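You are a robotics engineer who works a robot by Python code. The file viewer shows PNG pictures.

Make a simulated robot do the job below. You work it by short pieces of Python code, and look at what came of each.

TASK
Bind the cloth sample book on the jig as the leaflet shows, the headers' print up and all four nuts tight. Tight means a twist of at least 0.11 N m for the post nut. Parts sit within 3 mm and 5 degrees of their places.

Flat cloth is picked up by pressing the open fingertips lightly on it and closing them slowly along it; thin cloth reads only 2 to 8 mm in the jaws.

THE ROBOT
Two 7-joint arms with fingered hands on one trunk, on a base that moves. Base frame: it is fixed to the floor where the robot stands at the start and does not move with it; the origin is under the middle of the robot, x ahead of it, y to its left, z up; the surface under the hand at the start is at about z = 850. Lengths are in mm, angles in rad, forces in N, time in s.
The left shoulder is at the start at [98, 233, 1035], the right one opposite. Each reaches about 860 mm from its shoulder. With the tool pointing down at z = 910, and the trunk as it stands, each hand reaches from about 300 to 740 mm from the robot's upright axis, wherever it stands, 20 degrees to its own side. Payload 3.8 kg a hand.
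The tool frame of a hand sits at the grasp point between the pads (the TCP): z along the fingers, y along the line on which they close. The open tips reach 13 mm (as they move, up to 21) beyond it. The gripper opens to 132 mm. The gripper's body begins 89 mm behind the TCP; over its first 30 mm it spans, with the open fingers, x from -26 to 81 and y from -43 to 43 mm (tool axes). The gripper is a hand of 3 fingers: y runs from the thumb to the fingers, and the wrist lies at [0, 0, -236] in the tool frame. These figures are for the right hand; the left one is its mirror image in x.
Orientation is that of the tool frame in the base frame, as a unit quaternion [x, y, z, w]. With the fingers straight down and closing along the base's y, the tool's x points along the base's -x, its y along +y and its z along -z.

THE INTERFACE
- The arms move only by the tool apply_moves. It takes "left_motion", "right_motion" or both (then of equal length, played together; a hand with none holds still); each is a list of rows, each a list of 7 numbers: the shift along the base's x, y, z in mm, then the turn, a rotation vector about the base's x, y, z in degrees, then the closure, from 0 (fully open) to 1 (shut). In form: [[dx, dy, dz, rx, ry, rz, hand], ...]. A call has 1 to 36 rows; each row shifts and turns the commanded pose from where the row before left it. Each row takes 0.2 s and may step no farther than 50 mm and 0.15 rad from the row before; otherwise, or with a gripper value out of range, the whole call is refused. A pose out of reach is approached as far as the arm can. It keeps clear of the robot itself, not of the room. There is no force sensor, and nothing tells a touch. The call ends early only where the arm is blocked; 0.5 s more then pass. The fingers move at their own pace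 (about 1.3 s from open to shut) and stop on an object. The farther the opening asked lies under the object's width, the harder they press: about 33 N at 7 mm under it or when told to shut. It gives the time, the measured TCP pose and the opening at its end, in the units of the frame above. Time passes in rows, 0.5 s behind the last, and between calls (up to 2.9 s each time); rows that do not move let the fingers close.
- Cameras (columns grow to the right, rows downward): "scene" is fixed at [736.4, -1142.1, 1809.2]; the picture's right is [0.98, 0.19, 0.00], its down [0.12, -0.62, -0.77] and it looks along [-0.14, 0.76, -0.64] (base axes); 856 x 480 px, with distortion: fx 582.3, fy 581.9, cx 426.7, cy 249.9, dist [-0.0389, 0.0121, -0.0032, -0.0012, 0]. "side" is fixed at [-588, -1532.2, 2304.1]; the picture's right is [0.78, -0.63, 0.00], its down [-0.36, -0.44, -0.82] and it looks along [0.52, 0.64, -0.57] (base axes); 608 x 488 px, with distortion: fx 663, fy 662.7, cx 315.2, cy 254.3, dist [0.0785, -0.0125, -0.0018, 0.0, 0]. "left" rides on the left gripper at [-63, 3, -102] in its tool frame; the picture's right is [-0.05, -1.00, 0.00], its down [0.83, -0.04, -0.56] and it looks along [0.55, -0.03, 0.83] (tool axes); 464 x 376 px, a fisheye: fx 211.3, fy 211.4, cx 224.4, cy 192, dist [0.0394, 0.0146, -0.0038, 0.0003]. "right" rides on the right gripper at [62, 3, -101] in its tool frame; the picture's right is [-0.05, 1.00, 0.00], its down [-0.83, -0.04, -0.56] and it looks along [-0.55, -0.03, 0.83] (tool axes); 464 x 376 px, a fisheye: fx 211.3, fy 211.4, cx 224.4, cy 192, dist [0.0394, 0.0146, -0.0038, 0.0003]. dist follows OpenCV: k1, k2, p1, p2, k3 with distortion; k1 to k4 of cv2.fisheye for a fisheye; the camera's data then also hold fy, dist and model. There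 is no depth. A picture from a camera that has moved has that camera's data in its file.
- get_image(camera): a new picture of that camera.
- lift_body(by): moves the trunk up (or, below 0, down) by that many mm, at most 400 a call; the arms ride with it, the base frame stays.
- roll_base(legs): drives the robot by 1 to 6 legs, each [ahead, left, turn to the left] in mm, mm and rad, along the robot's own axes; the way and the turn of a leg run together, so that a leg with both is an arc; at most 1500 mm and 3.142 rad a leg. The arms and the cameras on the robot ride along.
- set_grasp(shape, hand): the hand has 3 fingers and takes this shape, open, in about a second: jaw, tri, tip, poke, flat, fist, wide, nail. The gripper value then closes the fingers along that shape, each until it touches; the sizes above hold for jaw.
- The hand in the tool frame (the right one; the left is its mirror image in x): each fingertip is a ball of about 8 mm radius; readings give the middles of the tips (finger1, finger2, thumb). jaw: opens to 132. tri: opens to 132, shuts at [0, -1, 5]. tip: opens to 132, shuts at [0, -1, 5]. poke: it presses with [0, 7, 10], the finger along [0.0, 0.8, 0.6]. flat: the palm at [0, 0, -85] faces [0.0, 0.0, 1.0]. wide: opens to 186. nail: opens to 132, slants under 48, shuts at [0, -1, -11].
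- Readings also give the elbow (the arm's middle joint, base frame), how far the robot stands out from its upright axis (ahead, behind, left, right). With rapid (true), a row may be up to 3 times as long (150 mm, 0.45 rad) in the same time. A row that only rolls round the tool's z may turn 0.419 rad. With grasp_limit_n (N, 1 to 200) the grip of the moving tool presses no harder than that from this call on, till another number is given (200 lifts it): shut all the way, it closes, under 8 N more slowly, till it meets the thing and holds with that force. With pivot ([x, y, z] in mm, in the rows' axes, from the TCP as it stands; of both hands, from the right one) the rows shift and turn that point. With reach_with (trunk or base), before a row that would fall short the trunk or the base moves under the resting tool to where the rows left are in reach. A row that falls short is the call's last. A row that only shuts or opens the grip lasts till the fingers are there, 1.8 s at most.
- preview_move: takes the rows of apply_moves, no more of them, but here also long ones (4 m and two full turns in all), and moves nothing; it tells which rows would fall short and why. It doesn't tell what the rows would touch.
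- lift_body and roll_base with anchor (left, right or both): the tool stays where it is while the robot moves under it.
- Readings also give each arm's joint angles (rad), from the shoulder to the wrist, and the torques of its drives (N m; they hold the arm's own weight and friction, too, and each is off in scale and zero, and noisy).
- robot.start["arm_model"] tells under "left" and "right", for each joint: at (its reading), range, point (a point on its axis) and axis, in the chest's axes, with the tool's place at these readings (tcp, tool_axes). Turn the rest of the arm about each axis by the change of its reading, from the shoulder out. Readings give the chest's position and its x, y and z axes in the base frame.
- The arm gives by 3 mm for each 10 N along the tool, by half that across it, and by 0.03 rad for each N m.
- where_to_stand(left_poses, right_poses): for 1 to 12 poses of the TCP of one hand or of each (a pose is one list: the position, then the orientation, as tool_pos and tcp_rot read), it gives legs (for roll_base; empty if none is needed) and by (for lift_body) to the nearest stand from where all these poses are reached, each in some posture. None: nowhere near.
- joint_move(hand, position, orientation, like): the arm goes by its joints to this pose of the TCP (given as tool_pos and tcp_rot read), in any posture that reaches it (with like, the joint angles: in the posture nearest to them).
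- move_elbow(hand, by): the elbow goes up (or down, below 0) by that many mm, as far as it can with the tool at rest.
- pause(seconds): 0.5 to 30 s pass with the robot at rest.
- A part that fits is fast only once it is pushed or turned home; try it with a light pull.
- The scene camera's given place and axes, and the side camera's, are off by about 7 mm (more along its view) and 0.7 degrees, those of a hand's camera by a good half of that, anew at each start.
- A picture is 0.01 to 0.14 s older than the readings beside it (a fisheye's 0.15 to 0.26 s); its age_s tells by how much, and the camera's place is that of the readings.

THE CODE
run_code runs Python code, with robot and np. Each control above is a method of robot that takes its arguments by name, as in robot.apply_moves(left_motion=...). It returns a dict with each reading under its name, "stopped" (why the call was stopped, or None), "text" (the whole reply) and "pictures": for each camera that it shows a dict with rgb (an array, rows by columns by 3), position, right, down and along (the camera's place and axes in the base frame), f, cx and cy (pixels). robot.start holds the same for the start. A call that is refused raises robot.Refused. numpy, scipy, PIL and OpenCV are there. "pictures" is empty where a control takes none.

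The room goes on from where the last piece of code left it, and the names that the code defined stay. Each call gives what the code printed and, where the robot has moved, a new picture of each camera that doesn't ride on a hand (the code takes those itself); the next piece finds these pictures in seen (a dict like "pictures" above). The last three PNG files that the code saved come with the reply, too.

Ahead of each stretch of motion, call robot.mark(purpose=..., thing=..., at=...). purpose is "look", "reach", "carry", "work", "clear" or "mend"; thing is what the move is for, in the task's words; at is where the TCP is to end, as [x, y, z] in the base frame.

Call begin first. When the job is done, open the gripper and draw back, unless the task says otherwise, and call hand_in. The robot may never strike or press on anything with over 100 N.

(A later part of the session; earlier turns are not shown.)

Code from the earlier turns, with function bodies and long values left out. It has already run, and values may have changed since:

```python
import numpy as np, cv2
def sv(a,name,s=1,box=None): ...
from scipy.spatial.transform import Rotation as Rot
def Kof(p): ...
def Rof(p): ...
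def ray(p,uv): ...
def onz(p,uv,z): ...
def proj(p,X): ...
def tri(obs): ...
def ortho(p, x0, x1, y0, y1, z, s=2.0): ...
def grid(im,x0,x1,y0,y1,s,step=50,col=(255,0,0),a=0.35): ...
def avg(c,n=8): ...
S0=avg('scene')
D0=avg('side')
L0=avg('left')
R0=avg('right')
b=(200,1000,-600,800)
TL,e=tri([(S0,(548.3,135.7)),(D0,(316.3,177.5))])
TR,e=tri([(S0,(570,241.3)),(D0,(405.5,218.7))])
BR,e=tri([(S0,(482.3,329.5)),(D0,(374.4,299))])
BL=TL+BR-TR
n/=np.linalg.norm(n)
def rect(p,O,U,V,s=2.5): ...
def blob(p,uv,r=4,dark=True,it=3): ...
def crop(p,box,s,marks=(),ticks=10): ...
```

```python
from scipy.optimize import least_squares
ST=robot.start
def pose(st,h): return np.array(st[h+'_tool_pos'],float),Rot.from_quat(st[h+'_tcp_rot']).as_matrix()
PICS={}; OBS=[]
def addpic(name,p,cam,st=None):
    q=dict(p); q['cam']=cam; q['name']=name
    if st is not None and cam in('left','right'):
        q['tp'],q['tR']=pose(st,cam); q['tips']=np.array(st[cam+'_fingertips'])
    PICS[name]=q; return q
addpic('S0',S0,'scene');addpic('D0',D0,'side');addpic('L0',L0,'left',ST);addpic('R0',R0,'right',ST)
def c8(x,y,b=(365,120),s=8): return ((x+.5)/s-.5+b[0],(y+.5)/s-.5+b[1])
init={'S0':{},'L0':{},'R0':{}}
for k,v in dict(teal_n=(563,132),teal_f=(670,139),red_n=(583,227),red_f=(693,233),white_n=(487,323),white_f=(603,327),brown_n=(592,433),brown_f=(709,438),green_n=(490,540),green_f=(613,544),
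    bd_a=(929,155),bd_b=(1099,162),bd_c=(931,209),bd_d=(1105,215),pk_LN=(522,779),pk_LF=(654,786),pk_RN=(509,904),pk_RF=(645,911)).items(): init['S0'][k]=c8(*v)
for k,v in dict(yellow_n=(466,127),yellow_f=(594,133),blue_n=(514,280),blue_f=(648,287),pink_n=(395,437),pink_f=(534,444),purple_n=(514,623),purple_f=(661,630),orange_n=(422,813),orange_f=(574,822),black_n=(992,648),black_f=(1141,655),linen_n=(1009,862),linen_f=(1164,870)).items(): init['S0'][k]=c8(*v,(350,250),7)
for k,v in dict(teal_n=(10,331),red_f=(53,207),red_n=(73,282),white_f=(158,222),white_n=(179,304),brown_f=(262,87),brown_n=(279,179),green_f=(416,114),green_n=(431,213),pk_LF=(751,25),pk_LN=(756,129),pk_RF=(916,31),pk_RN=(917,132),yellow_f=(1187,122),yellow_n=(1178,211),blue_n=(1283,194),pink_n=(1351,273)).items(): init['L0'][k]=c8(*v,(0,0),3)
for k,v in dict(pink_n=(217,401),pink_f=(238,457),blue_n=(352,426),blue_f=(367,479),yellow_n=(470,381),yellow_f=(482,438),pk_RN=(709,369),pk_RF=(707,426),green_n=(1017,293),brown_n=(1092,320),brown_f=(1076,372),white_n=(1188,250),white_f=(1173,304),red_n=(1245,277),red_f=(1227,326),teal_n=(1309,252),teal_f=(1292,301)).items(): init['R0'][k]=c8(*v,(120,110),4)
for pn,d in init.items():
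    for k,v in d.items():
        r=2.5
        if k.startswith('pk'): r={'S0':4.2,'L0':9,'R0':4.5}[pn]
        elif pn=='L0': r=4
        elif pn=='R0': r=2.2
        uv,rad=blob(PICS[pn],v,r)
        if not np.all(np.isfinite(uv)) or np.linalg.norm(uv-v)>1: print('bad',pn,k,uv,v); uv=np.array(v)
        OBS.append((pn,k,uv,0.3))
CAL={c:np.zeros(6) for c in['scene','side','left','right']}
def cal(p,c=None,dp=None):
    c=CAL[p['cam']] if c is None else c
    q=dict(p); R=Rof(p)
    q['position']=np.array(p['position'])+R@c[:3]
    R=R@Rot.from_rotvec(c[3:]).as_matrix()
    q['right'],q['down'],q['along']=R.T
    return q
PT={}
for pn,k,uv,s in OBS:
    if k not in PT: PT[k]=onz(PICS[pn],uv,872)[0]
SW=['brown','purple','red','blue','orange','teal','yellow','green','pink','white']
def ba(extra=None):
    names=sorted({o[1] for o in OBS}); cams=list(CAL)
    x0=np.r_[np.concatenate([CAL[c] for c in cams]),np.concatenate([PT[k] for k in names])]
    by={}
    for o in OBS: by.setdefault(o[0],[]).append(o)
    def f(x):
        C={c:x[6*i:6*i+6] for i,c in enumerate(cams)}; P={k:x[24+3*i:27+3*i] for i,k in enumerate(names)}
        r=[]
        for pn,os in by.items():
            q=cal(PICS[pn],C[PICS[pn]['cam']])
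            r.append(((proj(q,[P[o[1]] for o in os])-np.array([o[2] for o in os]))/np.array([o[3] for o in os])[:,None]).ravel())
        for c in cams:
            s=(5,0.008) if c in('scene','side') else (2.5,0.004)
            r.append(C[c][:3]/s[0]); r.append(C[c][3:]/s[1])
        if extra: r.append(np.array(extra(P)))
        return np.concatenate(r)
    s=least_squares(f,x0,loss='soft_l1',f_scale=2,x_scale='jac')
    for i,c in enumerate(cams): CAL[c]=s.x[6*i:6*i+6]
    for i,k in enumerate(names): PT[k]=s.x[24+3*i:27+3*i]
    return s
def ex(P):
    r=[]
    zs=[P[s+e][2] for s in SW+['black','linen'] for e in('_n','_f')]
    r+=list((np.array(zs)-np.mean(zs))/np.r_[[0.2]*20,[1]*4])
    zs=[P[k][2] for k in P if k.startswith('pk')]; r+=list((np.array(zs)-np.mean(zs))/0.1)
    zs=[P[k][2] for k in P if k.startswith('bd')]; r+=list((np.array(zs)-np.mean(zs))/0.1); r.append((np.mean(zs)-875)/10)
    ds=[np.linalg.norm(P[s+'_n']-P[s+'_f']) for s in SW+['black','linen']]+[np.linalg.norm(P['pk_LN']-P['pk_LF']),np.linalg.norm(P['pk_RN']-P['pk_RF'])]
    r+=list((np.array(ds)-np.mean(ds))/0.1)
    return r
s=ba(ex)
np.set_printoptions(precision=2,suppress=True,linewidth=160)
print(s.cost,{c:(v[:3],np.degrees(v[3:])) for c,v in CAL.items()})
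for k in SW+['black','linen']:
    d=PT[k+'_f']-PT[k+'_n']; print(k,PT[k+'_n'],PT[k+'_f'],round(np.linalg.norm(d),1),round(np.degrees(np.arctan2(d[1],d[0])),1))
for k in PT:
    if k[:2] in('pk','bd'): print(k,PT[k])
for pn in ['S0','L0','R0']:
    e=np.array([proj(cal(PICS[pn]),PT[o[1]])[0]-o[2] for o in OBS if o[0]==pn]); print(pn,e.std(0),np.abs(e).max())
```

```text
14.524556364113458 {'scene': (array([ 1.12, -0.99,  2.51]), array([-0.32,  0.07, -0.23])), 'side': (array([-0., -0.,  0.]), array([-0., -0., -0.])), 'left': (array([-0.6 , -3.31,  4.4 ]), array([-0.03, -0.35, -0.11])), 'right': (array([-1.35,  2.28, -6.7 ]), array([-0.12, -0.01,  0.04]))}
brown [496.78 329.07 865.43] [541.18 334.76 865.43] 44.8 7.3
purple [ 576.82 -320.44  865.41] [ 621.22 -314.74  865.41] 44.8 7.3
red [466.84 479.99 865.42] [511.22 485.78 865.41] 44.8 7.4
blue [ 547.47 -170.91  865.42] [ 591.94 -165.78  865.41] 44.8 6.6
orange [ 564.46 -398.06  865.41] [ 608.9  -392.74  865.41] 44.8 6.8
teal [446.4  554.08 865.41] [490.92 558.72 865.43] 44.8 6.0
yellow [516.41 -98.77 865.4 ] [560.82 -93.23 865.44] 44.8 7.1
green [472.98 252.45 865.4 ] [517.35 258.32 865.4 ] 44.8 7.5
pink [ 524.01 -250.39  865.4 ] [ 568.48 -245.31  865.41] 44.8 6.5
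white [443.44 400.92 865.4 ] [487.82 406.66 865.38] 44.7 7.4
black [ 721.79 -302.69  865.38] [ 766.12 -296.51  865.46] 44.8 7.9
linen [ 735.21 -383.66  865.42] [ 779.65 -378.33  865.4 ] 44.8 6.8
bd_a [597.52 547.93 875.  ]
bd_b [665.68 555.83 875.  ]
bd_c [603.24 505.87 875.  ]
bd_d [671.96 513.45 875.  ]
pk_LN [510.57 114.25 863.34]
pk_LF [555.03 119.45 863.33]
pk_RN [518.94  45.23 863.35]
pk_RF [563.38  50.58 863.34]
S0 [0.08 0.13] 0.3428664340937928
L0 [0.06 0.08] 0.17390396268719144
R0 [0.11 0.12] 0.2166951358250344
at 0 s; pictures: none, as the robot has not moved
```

```python
AM=ST['arm_model']
def fk(h,q,st,full=False):
    m=AM[h]; R=np.eye(3); t=np.zeros(3); pts=[]
    for i in range(7):
        a=np.array(m['axis'][i]); a=a/np.linalg.norm(a); p=np.array(m['point'][i])
        pts.append(R@p+t)
        Ri=Rot.from_rotvec(a*(q[i]-m['at'][i])).as_matrix()
        t=t+R@(p-Ri@p); R=R@Ri
    C=np.array(st['chest axes']).T; c=np.array(st['chest position'])
    P=C@(R@np.array(m['tcp'])+t)+c; RR=C@R@np.array(m['tool_axes']).T
    if full: return P,RR,[C@p+c for p in pts]
    return P,RR
for h in('left','right'):
    P,RR,pts=fk(h,ST[h+'_joint angles'],ST,True); print(P,ST[h+'_tool_pos']); print(np.array(pts))
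def Rdown(yaw):  # yaw 0: tool x = -base x, y = +base y
    return Rot.from_euler('z',yaw,degrees=True).as_matrix()@np.diag([-1.,1,-1])
def Q(R): return Rot.from_matrix(R).as_quat().tolist()
def ik(h,P,R,st,q0):
    rg=np.array(AM[h]['range']); q0=np.clip(q0,rg[:,0]+1e-3,rg[:,1]-1e-3)
    def f(q):
        p,r=fk(h,q,st); return np.r_[p-P,300*Rot.from_matrix(r@R.T).as_rotvec(),0.5*(q-q0)]
    s=least_squares(f,q0,bounds=(rg[:,0],rg[:,1])); return s.x,np.linalg.norm(s.fun[:6])
for P in [(625,-100,885),(560,50,890),(520,-320,865),(540,-470,885),(740,-300,865),(540,115,890)]:
    print(P,ik('right',np.array(P,float),Rdown(7),ST,ST['right_joint angles']))
for P in [(320,270,885),(530,420,885),(420,555,865),(640,460,875),(540,50,890)]:
    print(P,ik('left',np.array(P,float),Rdown(7),ST,ST['left_joint angles']))
def ps(P,yaw): return list(map(float,P))+Q(Rdown(yaw))
r=robot.where_to_stand(left_poses=[ps(P,7) for P in [(320,270,885),(530,420,885),(420,555,865),(540,50,890)]]+[ps((640,460,875),97)],right_poses=[ps(P,7) for P in [(625,-100,885),(560,50,890),(520,-320,865),(540,-470,885),(740,-300,865),(755,-380,865),(540,115,890)]])
print(r['text'])
```

```text
[ 416.06  142.62 1053.93] [415.7, 142.4, 1056.1]
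[[  68.46  174.4  1014.12]
 [  98.13  233.3  1034.46]
 [ 170.85  289.64 1064.42]
 [ 351.26  398.75 1150.04]
 [ 388.69  323.63 1203.97]
 [ 416.19  142.74 1290.34]
 [ 416.18  142.64 1235.31]]
[ 281.6  -115.73 1146.54] [281.5, -115.3, 1146.8]
[[  68.46 -173.4  1014.12]
 [  95.06 -231.   1041.44]
 [ 159.74 -280.54 1093.51]
 [ 312.29 -373.65 1234.34]
 [ 315.36 -295.78 1296.49]
 [ 281.11 -115.93 1382.83]
 [ 281.25 -115.86 1327.88]]
(625, -100, 885) (array([ 2.23,  0.81, -1.42,  1.17,  1.77, -1.63, -0.84]), np.float64(0.00293243445429807))
(560, 50, 890) (array([ 2.32,  0.53, -1.42,  1.17,  1.81, -1.61, -0.54]), np.float64(0.0027394477360461827))
(520, -320, 865) (array([ 2.03,  1.53, -1.34,  1.78,  1.78, -1.57, -0.97]), np.float64(0.0018553660088352786))
(540, -470, 885) (array([ 2.03,  1.65, -1.4 ,  1.42,  1.79, -1.62, -1.45]), np.float64(0.002542764327072143))
(740, -300, 865) (array([ 2.17,  0.67, -1.55,  0.19,  1.79, -1.62, -1.7 ]), np.float64(20.38178131541989))
(540, 115, 890) (array([ 2.37,  0.35, -1.44,  1.03,  1.84, -1.6 , -0.51]), np.float64(0.003692709695586001))
(320, 270, 885) (array([ 1.5 ,  1.8 , -0.56,  2.51, -1.15,  1.6 , -0.25]), np.float64(0.020531165135867047))
(530, 420, 885) (array([ 1.87,  1.62, -1.16,  1.58, -1.38,  1.66, -1.02]), np.float64(0.0014650550684272507))
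(420, 555, 865) (array([ 1.93,  2.05, -1.47,  1.67, -1.29,  1.49, -1.39]), np.float64(0.0022820613955495824))
(640, 460, 875) (array([ 1.99,  1.25, -1.25,  0.82, -1.51,  1.7 , -1.41]), np.float64(0.005377413598383439))
(540, 50, 890) (array([ 2.13,  0.81, -1.19,  1.53, -1.45,  1.73, -0.24]), np.float64(0.0008338027516534614))
legs: [[75.0, 0.0, 0.0], [0.0, 0.0, 0.262]]
by: 0.0
at 0 s; pictures: scene, side
```

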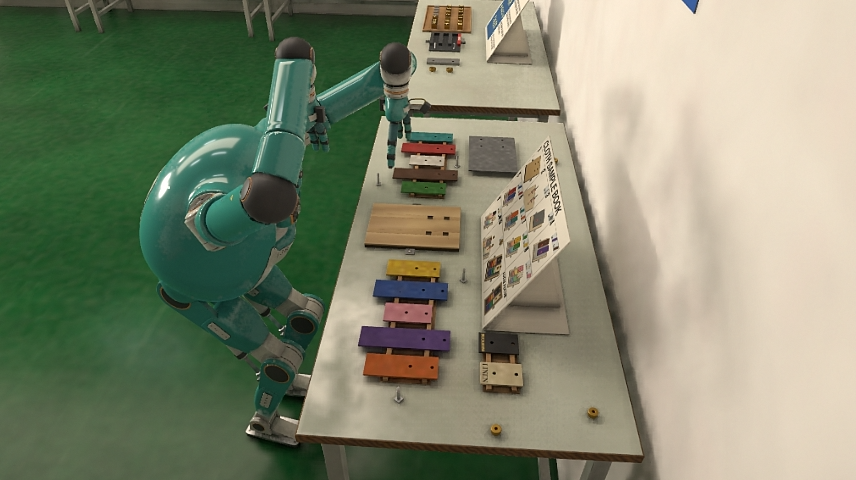

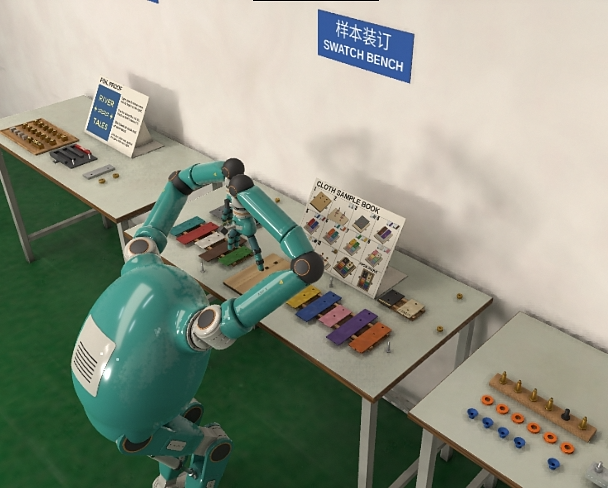

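```python
Sc=cal(PICS['S0'])
def ony(p,uv,y):
    d=ray(p,uv)[0]; o=np.array(p['position']); return o+d*(y-o[1])/d[1]
for uv in [(297,205),(296,230),(285,262),(270,280),(140,225)]: print('torso',uv,ony(Sc,uv,0))
for uv in [(304,365),(296,440)]: print('leg',uv,ony(Sc,uv,-100))
print('leg',ony(Sc,(325,310),100))
for z in (845,850):
  print(z,[onz(Sc,uv,z)[0] for uv in [(297,435),(644,454),(566,123),(381,116.5)]])
for nm,uv in dict(n1=(496,429),n2=(593,412),n3=(556,160.5)).items(): print(nm,onz(Sc,uv,856))
for P in [(928,-440,855),(748,-505,855)]:
    print(robot.where_to_stand(right_poses=[ps(P,7)])['text'])
print(robot.where_to_stand(left_poses=[ps((850,520,855),7)])['text'])
sv(crop(S0,(130,100,400,470),3),'a.png')
sv(crop(D0,(90,150,420,488),3),'b.png')
```

```text
torso (297, 205) [183.97   0.   937.96]
torso (296, 230) [168.9    0.   854.31]
torso (285, 262) [118.18   0.   732.59]
torso (270, 280) [ 58.9    0.   652.88]
torso (140, 225) [-310.79    0.    799.92]
leg (304, 365) [ 165.66 -100.    411.12]
leg (296, 440) [  73.44 -100.    -30.21]
leg [170.47 100.   449.58]
845 [array([ 387.42, -584.29,  845.  ]), array([1026.41, -503.67,  845.  ]), array([875.38, 775.47, 845.  ]), array([225.73, 694.81, 845.  ])]
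850 [array([ 389.23, -587.17,  850.  ]), array([1024.91, -506.97,  850.  ]), array([874.66, 765.53, 850.  ]), array([228.38, 685.29, 850.  ])]
n1 [[ 752.81 -507.43  856.  ]]
n2 [[ 933.41 -435.55  856.  ]]
n3 [[843.94 492.76 856.  ]]
legs: [[225.0, -225.0, 0.0], [0.0, 0.0, 1.047]]
by: 100.0
legs: [[150.0, -150.0, 0.0], [0.0, 0.0, 0.262]]
by: 0.0
legs: [[150.0, 300.0, 0.0], [0.0, 0.0, -0.524]]
by: 100.0
at 0 s; pictures: scene, side, a.png, b.png
```

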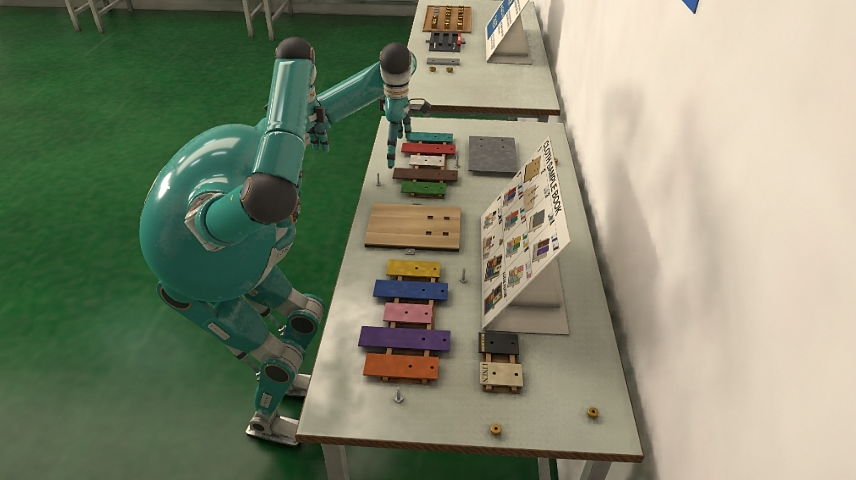

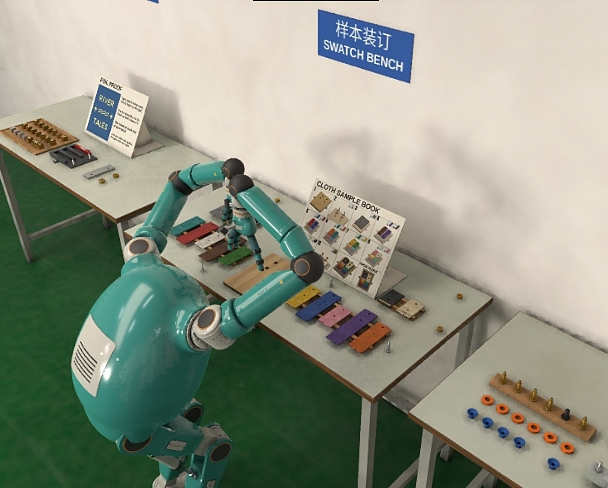

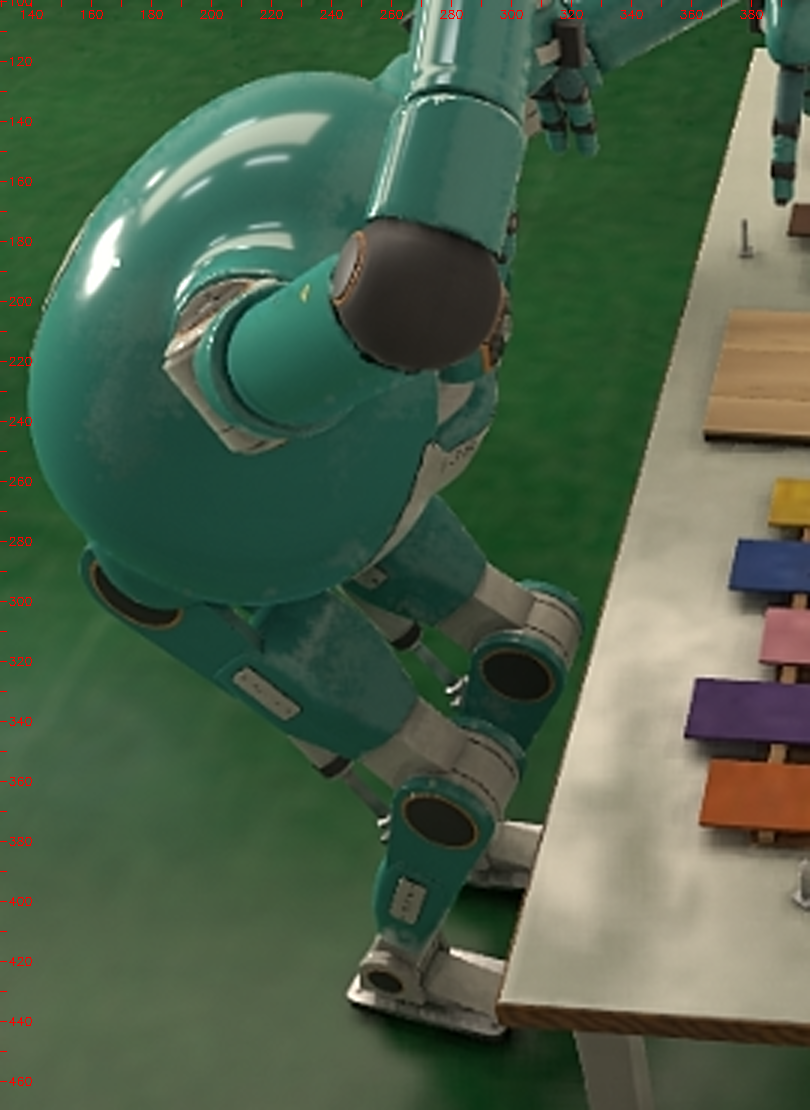

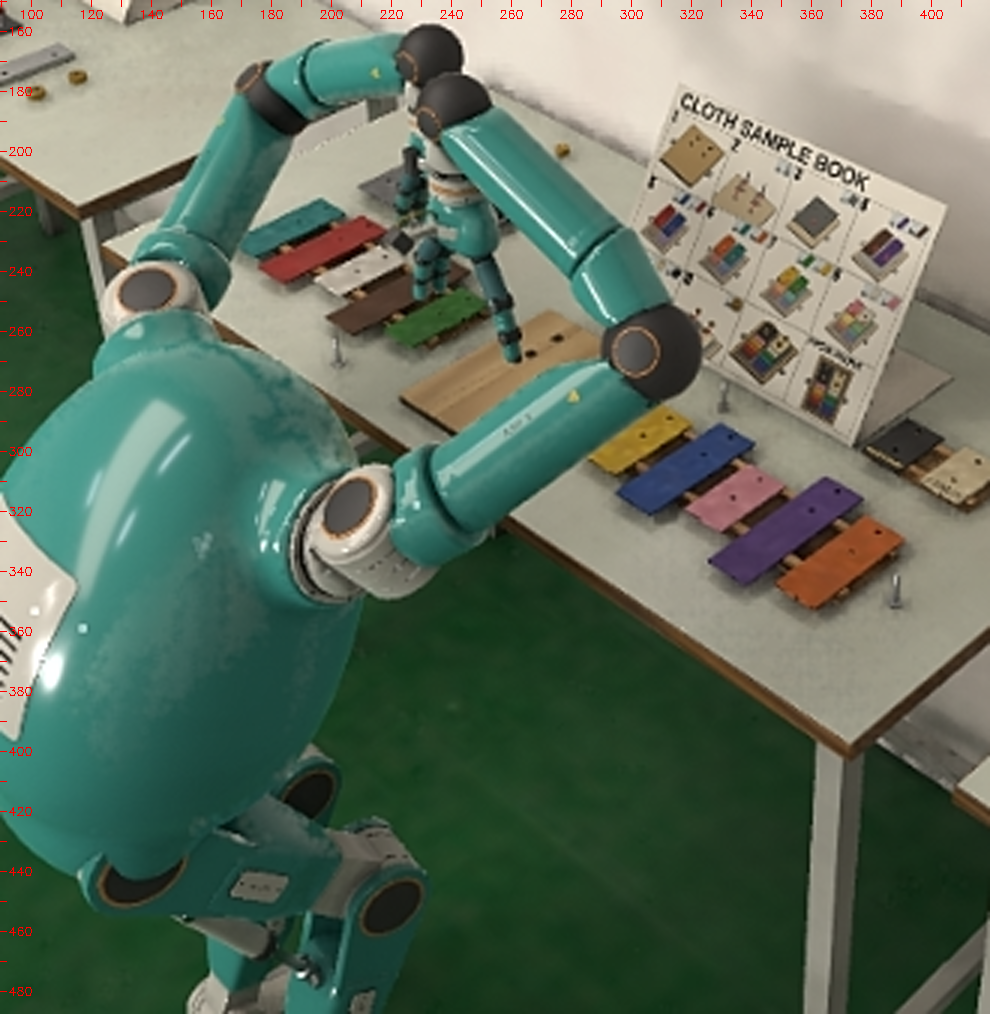

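```python
LOG=[]
def keep(r):
    global ST
    if 'left_tool_pos' in r: ST=r
    LOG.append({k:v for k,v in r.items() if k not in('pictures',)})
    return r
robot.mark(purpose='reach',thing='post',at=[322,272,890])
r=keep(robot.set_grasp(shape='tip',hand='left')); print(r['text'])
g=robot.get_image(camera='left'); print(g.keys()); print(g['text'])
sv(g['pictures']['left']['rgb'],'a.png',2)
```

```text
clock: 0.9
left_tool_pos: [415.7, 142.3, 1056.1]
left_tcp_rot: [0.0, 1.0, 0.0, 0.001]
left_grip_width: 132.0
left_shape: tip
left_fingertips: [[-12.5, 74.4, 5.1], [12.4, 73.9, 5.2], [0.0, -75.6, 3.8]]
left_joint angles: [2.318, 1.147, -0.935, 1.862, -1.049, 2.011, -0.15]
left_joint torques: [9.27, 3.26, 3.16, -3.17, -0.05, -0.01, 0.01]
left_elbow: [352.0, 397.0, 1151.8]
right_tool_pos: [281.5, -115.2, 1146.8]
right_tcp_rot: [0.001, 1.0, 0.001, 0.0]
right_grip_width: 132.0
right_shape: jaw
right_fingertips: [[11.4, 73.5, 4.2], [-11.9, 72.9, 5.1], [1.1, -74.8, 4.3]]
right_joint angles: [2.693, 1.114, -0.937, 1.916, 2.501, -2.011, 0.188]
right_joint torques: [9.41, -0.06, 3.24, -3.79, 0.0, -0.05, 0.05]
right_elbow: [315.1, -372.7, 1236.6]
trunk travel left (down, up): [-325.0, 157.0]
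robot x, y, heading: [-1.6, -0.0, -0.0]
stands out: [503.0, 283.0, 469.0, 446.0]
chest position: [51.3, 0.5, 1024.4]
chest axes: [[0.8578, 0.0, -0.5141], [0.0, 1.0, 0.0], [0.5141, 0.0, 0.8578]]
dict_keys(['stopped', 'text', 'taken', 'pictures'])
taken
at 1 s; pictures: scene, side, a.png
```

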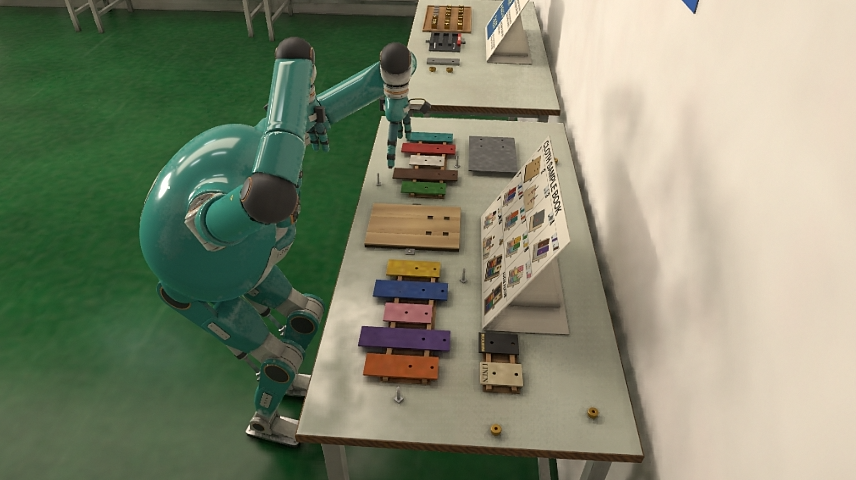

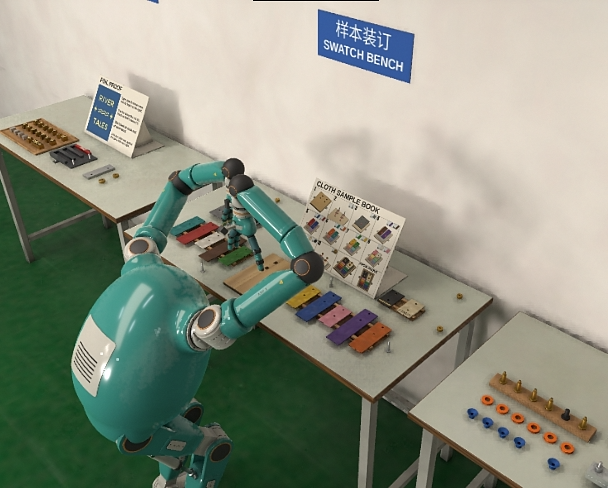

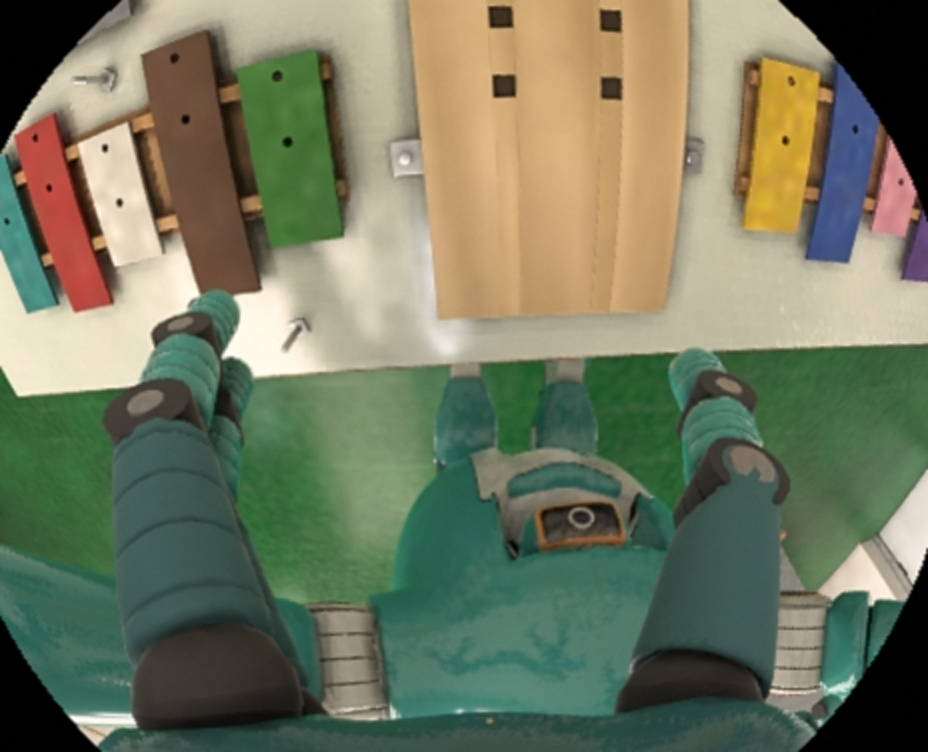

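```python
Lc=cal(PICS['L0']);Rc=cal(PICS['R0'])
a=np.hstack([crop(L0,(130,150,165,185),16,ticks=5),crop(L0,(30,22,65,57),16,ticks=5)])
b=np.hstack([crop(R0,(375,112,410,147),16,ticks=5),crop(R0,(390,183,425,218),16,ticks=5)])
sv(np.vstack([a,b]),'a.png')
a=np.hstack([crop(S0,(360,162,395,197),16,ticks=5),crop(S0,(440,142,475,177),16,ticks=5)])
b=np.hstack([crop(S0,(446,258,481,293),16,ticks=5),crop(S0,(380,377,415,412),16,ticks=5)])
sv(np.vstack([a,b]),'b.png')
```

```text
at 1 s; pictures: a.png, b.png
```

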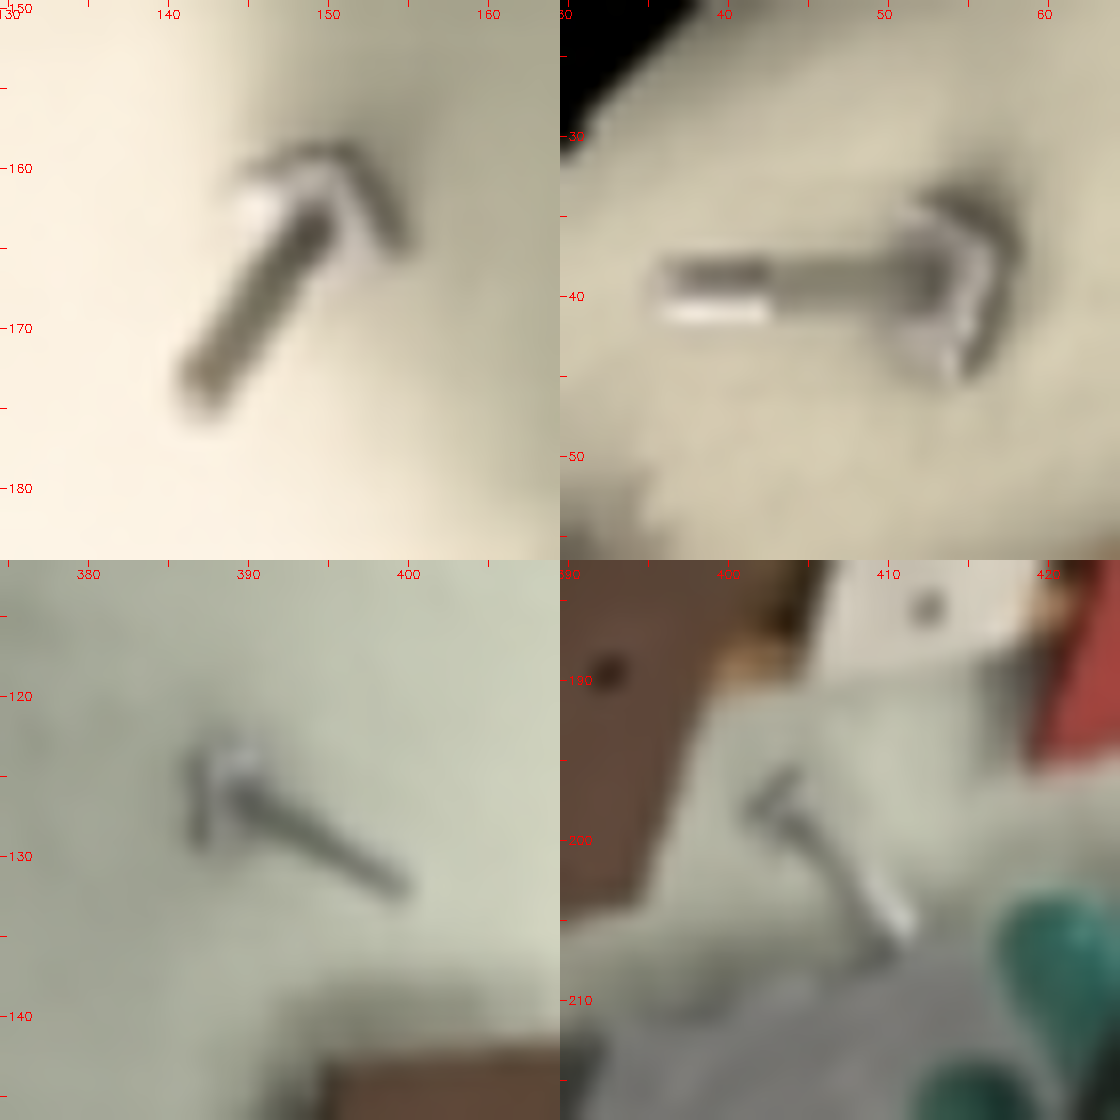

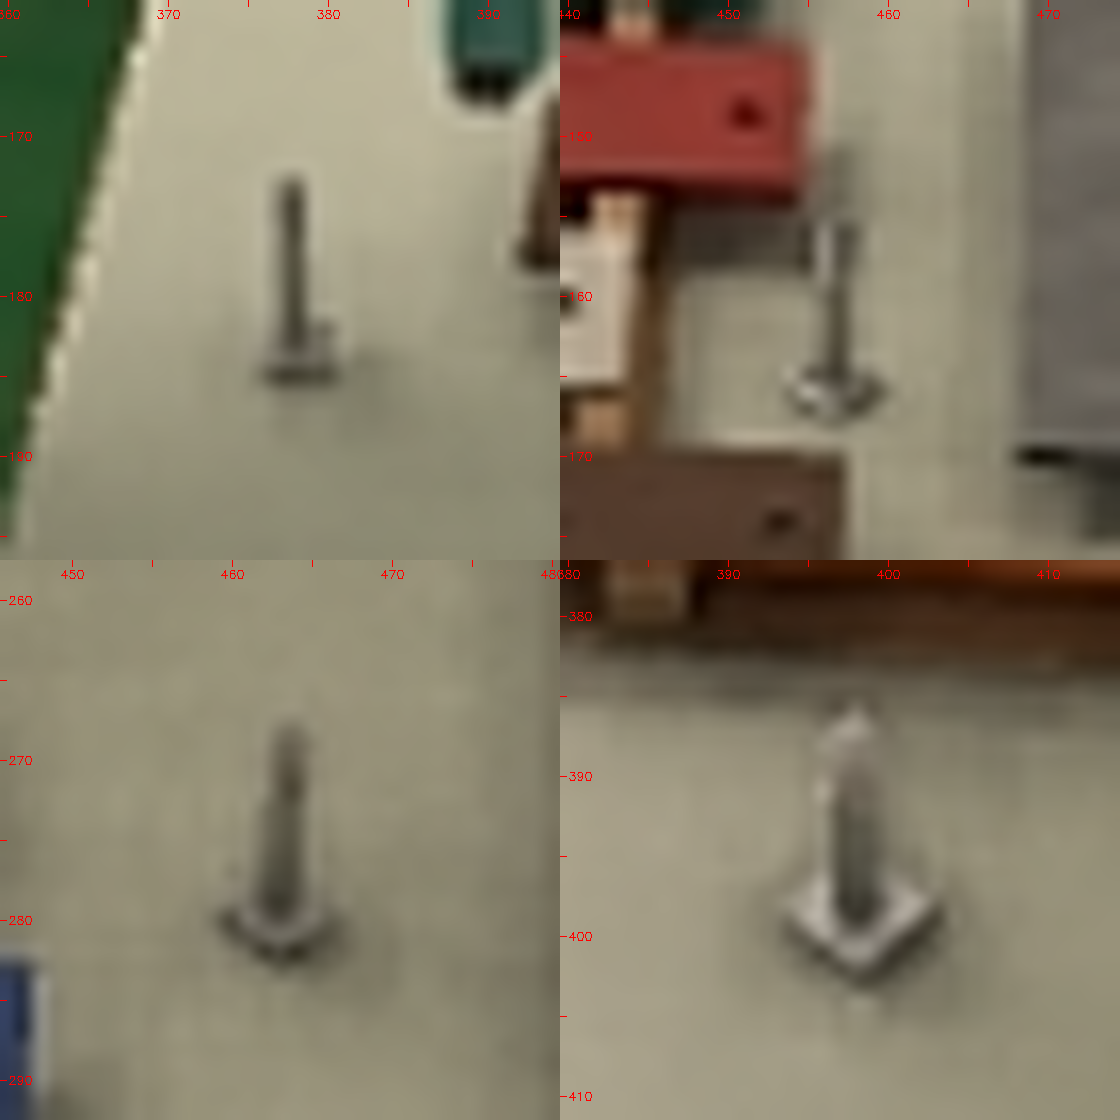

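```python
print('A base',tri([(Lc,(148.9,163.5)),(Rc,(389.5,126.4)),(Sc,(378,183.2))]))
print('A tip',tri([(Lc,(141.8,174.6)),(Rc,(399.7,132.2)),(Sc,(377.6,172.6))]))
print('B base',tri([(Lc,(52.8,39.6)),(Rc,(403.8,198.3)),(Sc,(456.7,165.2))]))
print('B tip',tri([(Lc,(36.2,39.8)),(Rc,(410.5,206.2)),(Sc,(456.7,154.5))]))
print('C base',tri([(Rc,(235,235.5)),(Sc,(463,279))]),onz(Sc,(463,279),853),onz(Sc,(398.2,398.2),853))
def ang(a,b): d=b-a; return np.degrees(np.arctan2(d[1],d[0])),np.linalg.norm(d)
print('A',ang(*onz(Lc,[(150.5,159.3),(154.2,165.3)],852)), ang(*onz(Sc,[(375.6,184.5),(380.6,184.7)],852)))
print('B',ang(*onz(Lc,[(57.3,37.3),(55.2,44.6)],852)), ang(*onz(Lc,[(57.3,37.3),(52.2,34.3)],852)))
print('C',ang(*onz(Sc,[(459.2,279.4),(466.8,279.8)],852)))
print('D',ang(*onz(Sc,[(393.5,398.4),(403,398.0)],852)),ang(*onz(Sc,[(398.3,401.8),(403,398.0)],852)))
```

```text
A base (array([327.68, 261.61, 853.48]), [array([0.2, 0.4]), array([0.2, 0. ]), array([0.3, 0.2])])
A tip (array([328.25, 260.9 , 890.99]), [array([0. , 0.4]), array([0.1, 0. ]), array([0.1, 0.2])])
B base (array([540.72, 408.49, 852.87]), [array([-0.1,  0.1]), array([0. , 0.1]), array([-0. ,  0.1])])
B tip (array([539.75, 403.76, 893.03]), [array([ 0.1, -0.2]), array([0.3, 0.1]), array([-0.1,  0.3])])
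C base (array([ 632.32, -104.98,  852.47]), [array([0.3, 0.4]), array([-0.3,  0.4])]) [[ 632.99 -104.03  853.  ]] [[ 556.65 -471.89  853.  ]]
A (np.float64(-154.6161942956939), np.float64(11.876898138271004)) (np.float64(7.021517200756853), np.float64(14.902667281159054))
B (np.float64(151.70428465856565), np.float64(11.74034295775042)) (np.float64(54.75765527603389), np.float64(12.14355022061825))
C (np.float64(6.515846619478235), np.float64(18.389805706059366))
D (np.float64(13.904732832854913), np.float64(18.70075710324756)) (np.float64(56.04742684089017), np.float64(12.681699201129618))
at 1 s; pictures: none, as the robot has not moved
```

```python
CMD={'left':[np.array([415.7,142.4,1056.1]),Rdown(0),0.0],'right':[np.array([281.5,-115.3,1146.8]),Rdown(0),0.0]}
def cl(w): return float(np.clip(1-w/132,0,1))
def seg(P0,R0,c0,P1,R1,c1,step=40,astep=7.5,n=None,ease=True):
    rv=Rot.from_matrix(R1@R0.T).as_rotvec(degrees=True) if not isinstance(R1,tuple) else np.array(R1[0],float)
    d=P1-P0
    if n is None: n=max(1,int(np.ceil(max(np.linalg.norm(d)/step,np.linalg.norm(rv)/astep)-1e-6)))
    w=np.ones(n)
    if ease and n>=3:
        w=np.r_[0.5,np.ones(n-1),0.5]
    w/=w.sum(); cs=np.cumsum(w)
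    return [list(map(float,np.r_[d*a,rv*a,c0+(c1-c0)*b])) for a,b in zip(w,cs)]
def plan(h,wps):
    P,R,c=CMD[h]; rows=[]
    for w in wps:
        P1=np.array(w.get('P',P),float)+np.array(w.get('d',[0,0,0]),float); c1=w.get('c',c)
        if 'turn' in w:
            rv=np.array([0,0,w['turn']],float); R1=Rot.from_rotvec(rv,degrees=True).as_matrix()@R; Ra=(rv,)
        else:
            R1=w.get('R',R); Ra=R1
        rows+=seg(P,R,c,P1,Ra,c1,w.get('step',40),w.get('astep',7.5),w.get('n'),w.get('ease',True))
        P,R,c=P1,R1,c1
    return rows
def adv(h,rows):
    P,R,c=CMD[h]
    for r in rows:
        P=P+np.array(r[:3]); R=Rot.from_rotvec(r[3:6],degrees=True).as_matrix()@R; c=r[6]
    CMD[h]=[P,R,c]
def yawof(R): return np.degrees(np.arctan2(-R[0,1],R[1,1]))
def rep(h):
    P,R=pose(ST,h); e=Rot.from_matrix(R@CMD[h][1].T).as_rotvec(degrees=True)
    print(h,'t',ST['clock'],'pos',P,'err',P-CMD[h][0],'rot err',e,'yaw %.1f'%yawof(R),'w',ST[h+'_grip_width'],'tips',ST[h+'_fingertips'],'q',ST[h+'_joint angles'],'tau',ST[h+'_joint torques'],'stop',ST['stopped'])
def go(left=None,right=None,quiet=False,**kw):
    rows={h:plan(h,w) for h,w in(('left',left),('right',right)) if w}
    n=max(len(v) for v in rows.values())
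    for h,v in rows.items():
        while len(v)<n: v.append([0,0,0,0,0,0,v[-1][6]])
    k=int(np.ceil(n/36)); m=int(np.ceil(n/k))
    for i in range(0,n,m):
        r=keep(robot.apply_moves(**{h+'_motion':v[i:i+m] for h,v in rows.items()},**kw))
        for h,v in rows.items(): adv(h,v[i:i+m])
        if r['stopped']: print('STOPPED',r['text']); break
    if not quiet:
        for h in rows: rep(h)
    return r
def pv(left=None,right=None):
    rows={h:plan(h,w) for h,w in(('left',left),('right',right)) if w}
    n=max(len(v) for v in rows.values())
    for h,v in rows.items():
        while len(v)<n: v.append([0,0,0,0,0,0,v[-1][6]])
    print(n,robot.preview_move(**{h+'_motion':v[:36] for h,v in rows.items()})['text'])
NP=[0]
def snap(h,n=4):
    NP[0]+=1; nm=h[0].upper()+str(NP[0]) if h in('left','right') else h+str(NP[0])
    p=avg(h,n); q=addpic(nm,p,h,ST); return q
w=[dict(P=(328,261.5,935),R=Rdown(20),c=cl(30))]
pv(left=w+[dict(P=(328,261.5,888))])
r=go(left=w); print(r['text']); print(r['pictures'].keys())
p=snap('left'); print(p['name']); sv(p['rgb'],'a.png',2.5)
```

```text
8 every row is in reach
left fingertips at the last pose, as now bent (base frame): [[314.0, 334.0, 881.0], [292.0, 326.0, 881.0], [354.0, 190.0, 882.0]]
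left t 2.6 pos [328.5 260.1 930.7] err [ 0.5 -1.4 -4.3] rot err [-0.29  0.3   0.04] yaw 20.0 w 53.8 tips [[-12.1, 29.0, 5.0], [11.4, 28.8, 4.7], [-0.2, -41.4, 3.3]] q [2.135, 1.787, -1.077, 2.442, -1.04, 1.66, -0.017] tau [5.66, 1.94, 2.21, -4.21, 0.0, -0.01, 0.0] stop None
clock: 2.6
left_tool_pos: [328.5, 260.1, 930.7]
left_tcp_rot: [-0.174, 0.985, -0.002, -0.003]
left_grip_width: 53.8
left_shape: tip
left_fingertips: [[-12.1, 29.0, 5.0], [11.4, 28.8, 4.7], [-0.2, -41.4, 3.3]]
left_joint angles: [2.135, 1.787, -1.077, 2.442, -1.04, 1.66, -0.017]
left_joint torques: [5.66, 1.94, 2.21, -4.21, 0.0, -0.01, 0.0]
left_elbow: [197.7, 528.6, 1125.4]
right_tool_pos: [281.6, -115.3, 1146.8]
right_tcp_rot: [0.001, 1.0, 0.001, 0.0]
right_grip_width: 132.0
right_shape: jaw
right_fingertips: [[11.4, 73.5, 4.2], [-11.9, 72.9, 5.1], [1.1, -74.8, 4.3]]
right_joint angles: [2.695, 1.114, -0.937, 1.913, 2.501, -2.011, 0.188]
right_joint torques: [9.46, -0.57, 3.19, -3.73, -0.02, -0.09, 0.05]
right_elbow: [314.8, -375.2, 1237.4]
left joints allow a turn about the tool's z of: [2.967, -2.967]
trunk travel left (down, up): [-325.0, 157.0]
robot x, y, heading: [-1.6, -0.0, -0.0]
stands out: [413.0, 284.0, 592.0, 446.0]
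chest position: [50.9, 0.5, 1024.5]
chest axes: [[0.8573, -0.0001, -0.5147], [0.0, 1.0, 0.0], [0.5147, 0.0, 0.8573]]
dict_keys([])
L1
at 3 s; pictures: scene, side, a.png
```

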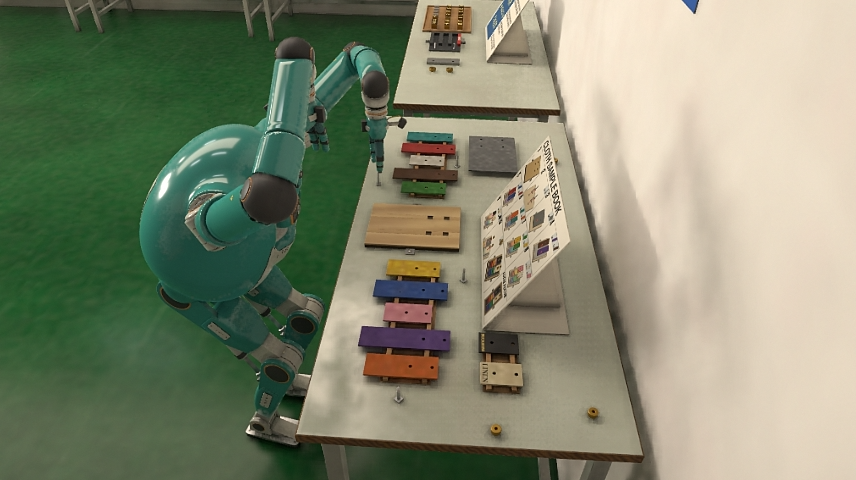

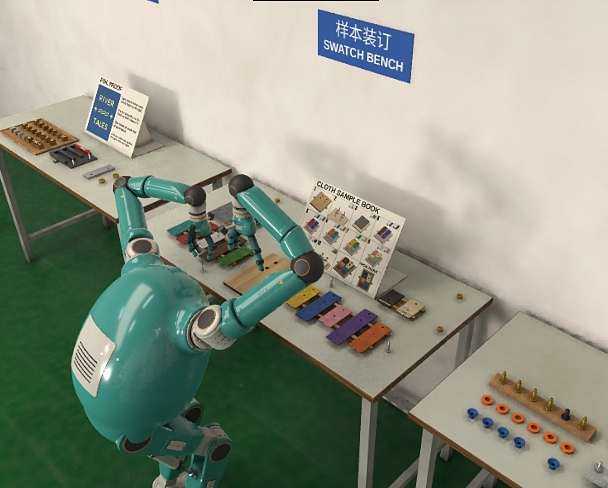

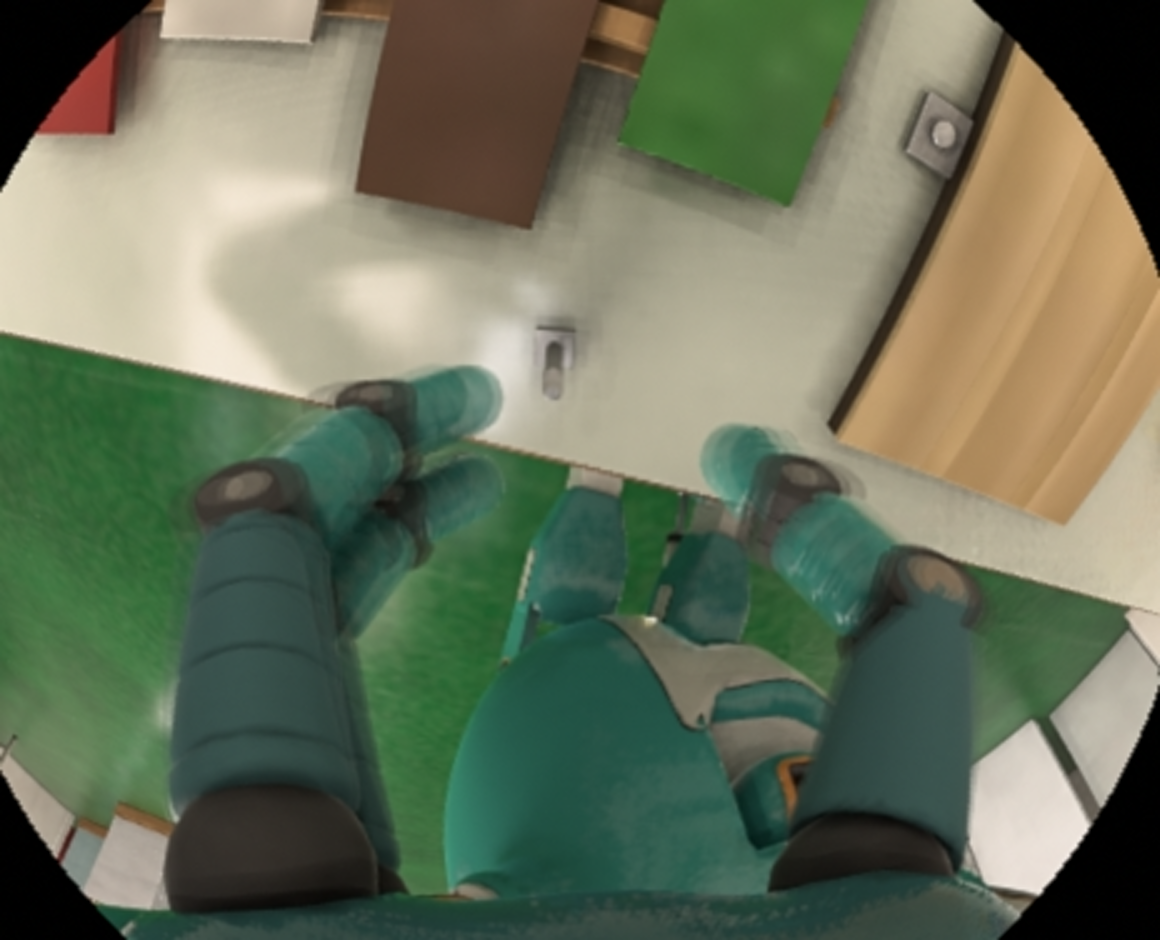

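```python
S00=robot.start
MOUNT={}
for h,p0 in(('left',L0),('right',R0)):
    P,R=pose(S00,h); MOUNT[h]=(R.T@(p0['position']-P),R.T@Rof(p0)); print(MOUNT[h])
def toolof(p):
    t,M=MOUNT[p['cam']]; R=Rof(p)@M.T; return p['position']-R@t,R
p=snap('left'); print(p['name'],toolof(p),CMD['left'][0]); sv(p['rgb'],'a.png',2.5)
sv(crop(p,(190,110,260,180),12,ticks=5),'b.png')
D1=avg('side',4); sv(crop(D1,(160,160,330,280),6),'c.png')
```

```text
(array([ -63.3 ,    2.  , -100.57]), array([[-0.05,  0.83,  0.56],
       [-1.  , -0.04, -0.03],
       [-0.  , -0.56,  0.83]]))
(array([  61.91,    3.88, -100.89]), array([[-0.05, -0.83, -0.56],
       [ 1.  , -0.04, -0.03],
       [-0.  , -0.56,  0.83]]))
L2 (array([326.79, 261.7 , 932.57]), array([[-0.94, -0.34, -0.  ],
       [-0.34,  0.94, -0.  ],
       [ 0.  , -0.  , -1.  ]])) [328.  261.5 935. ]
at 3 s; pictures: a.png, b.png, c.png
```

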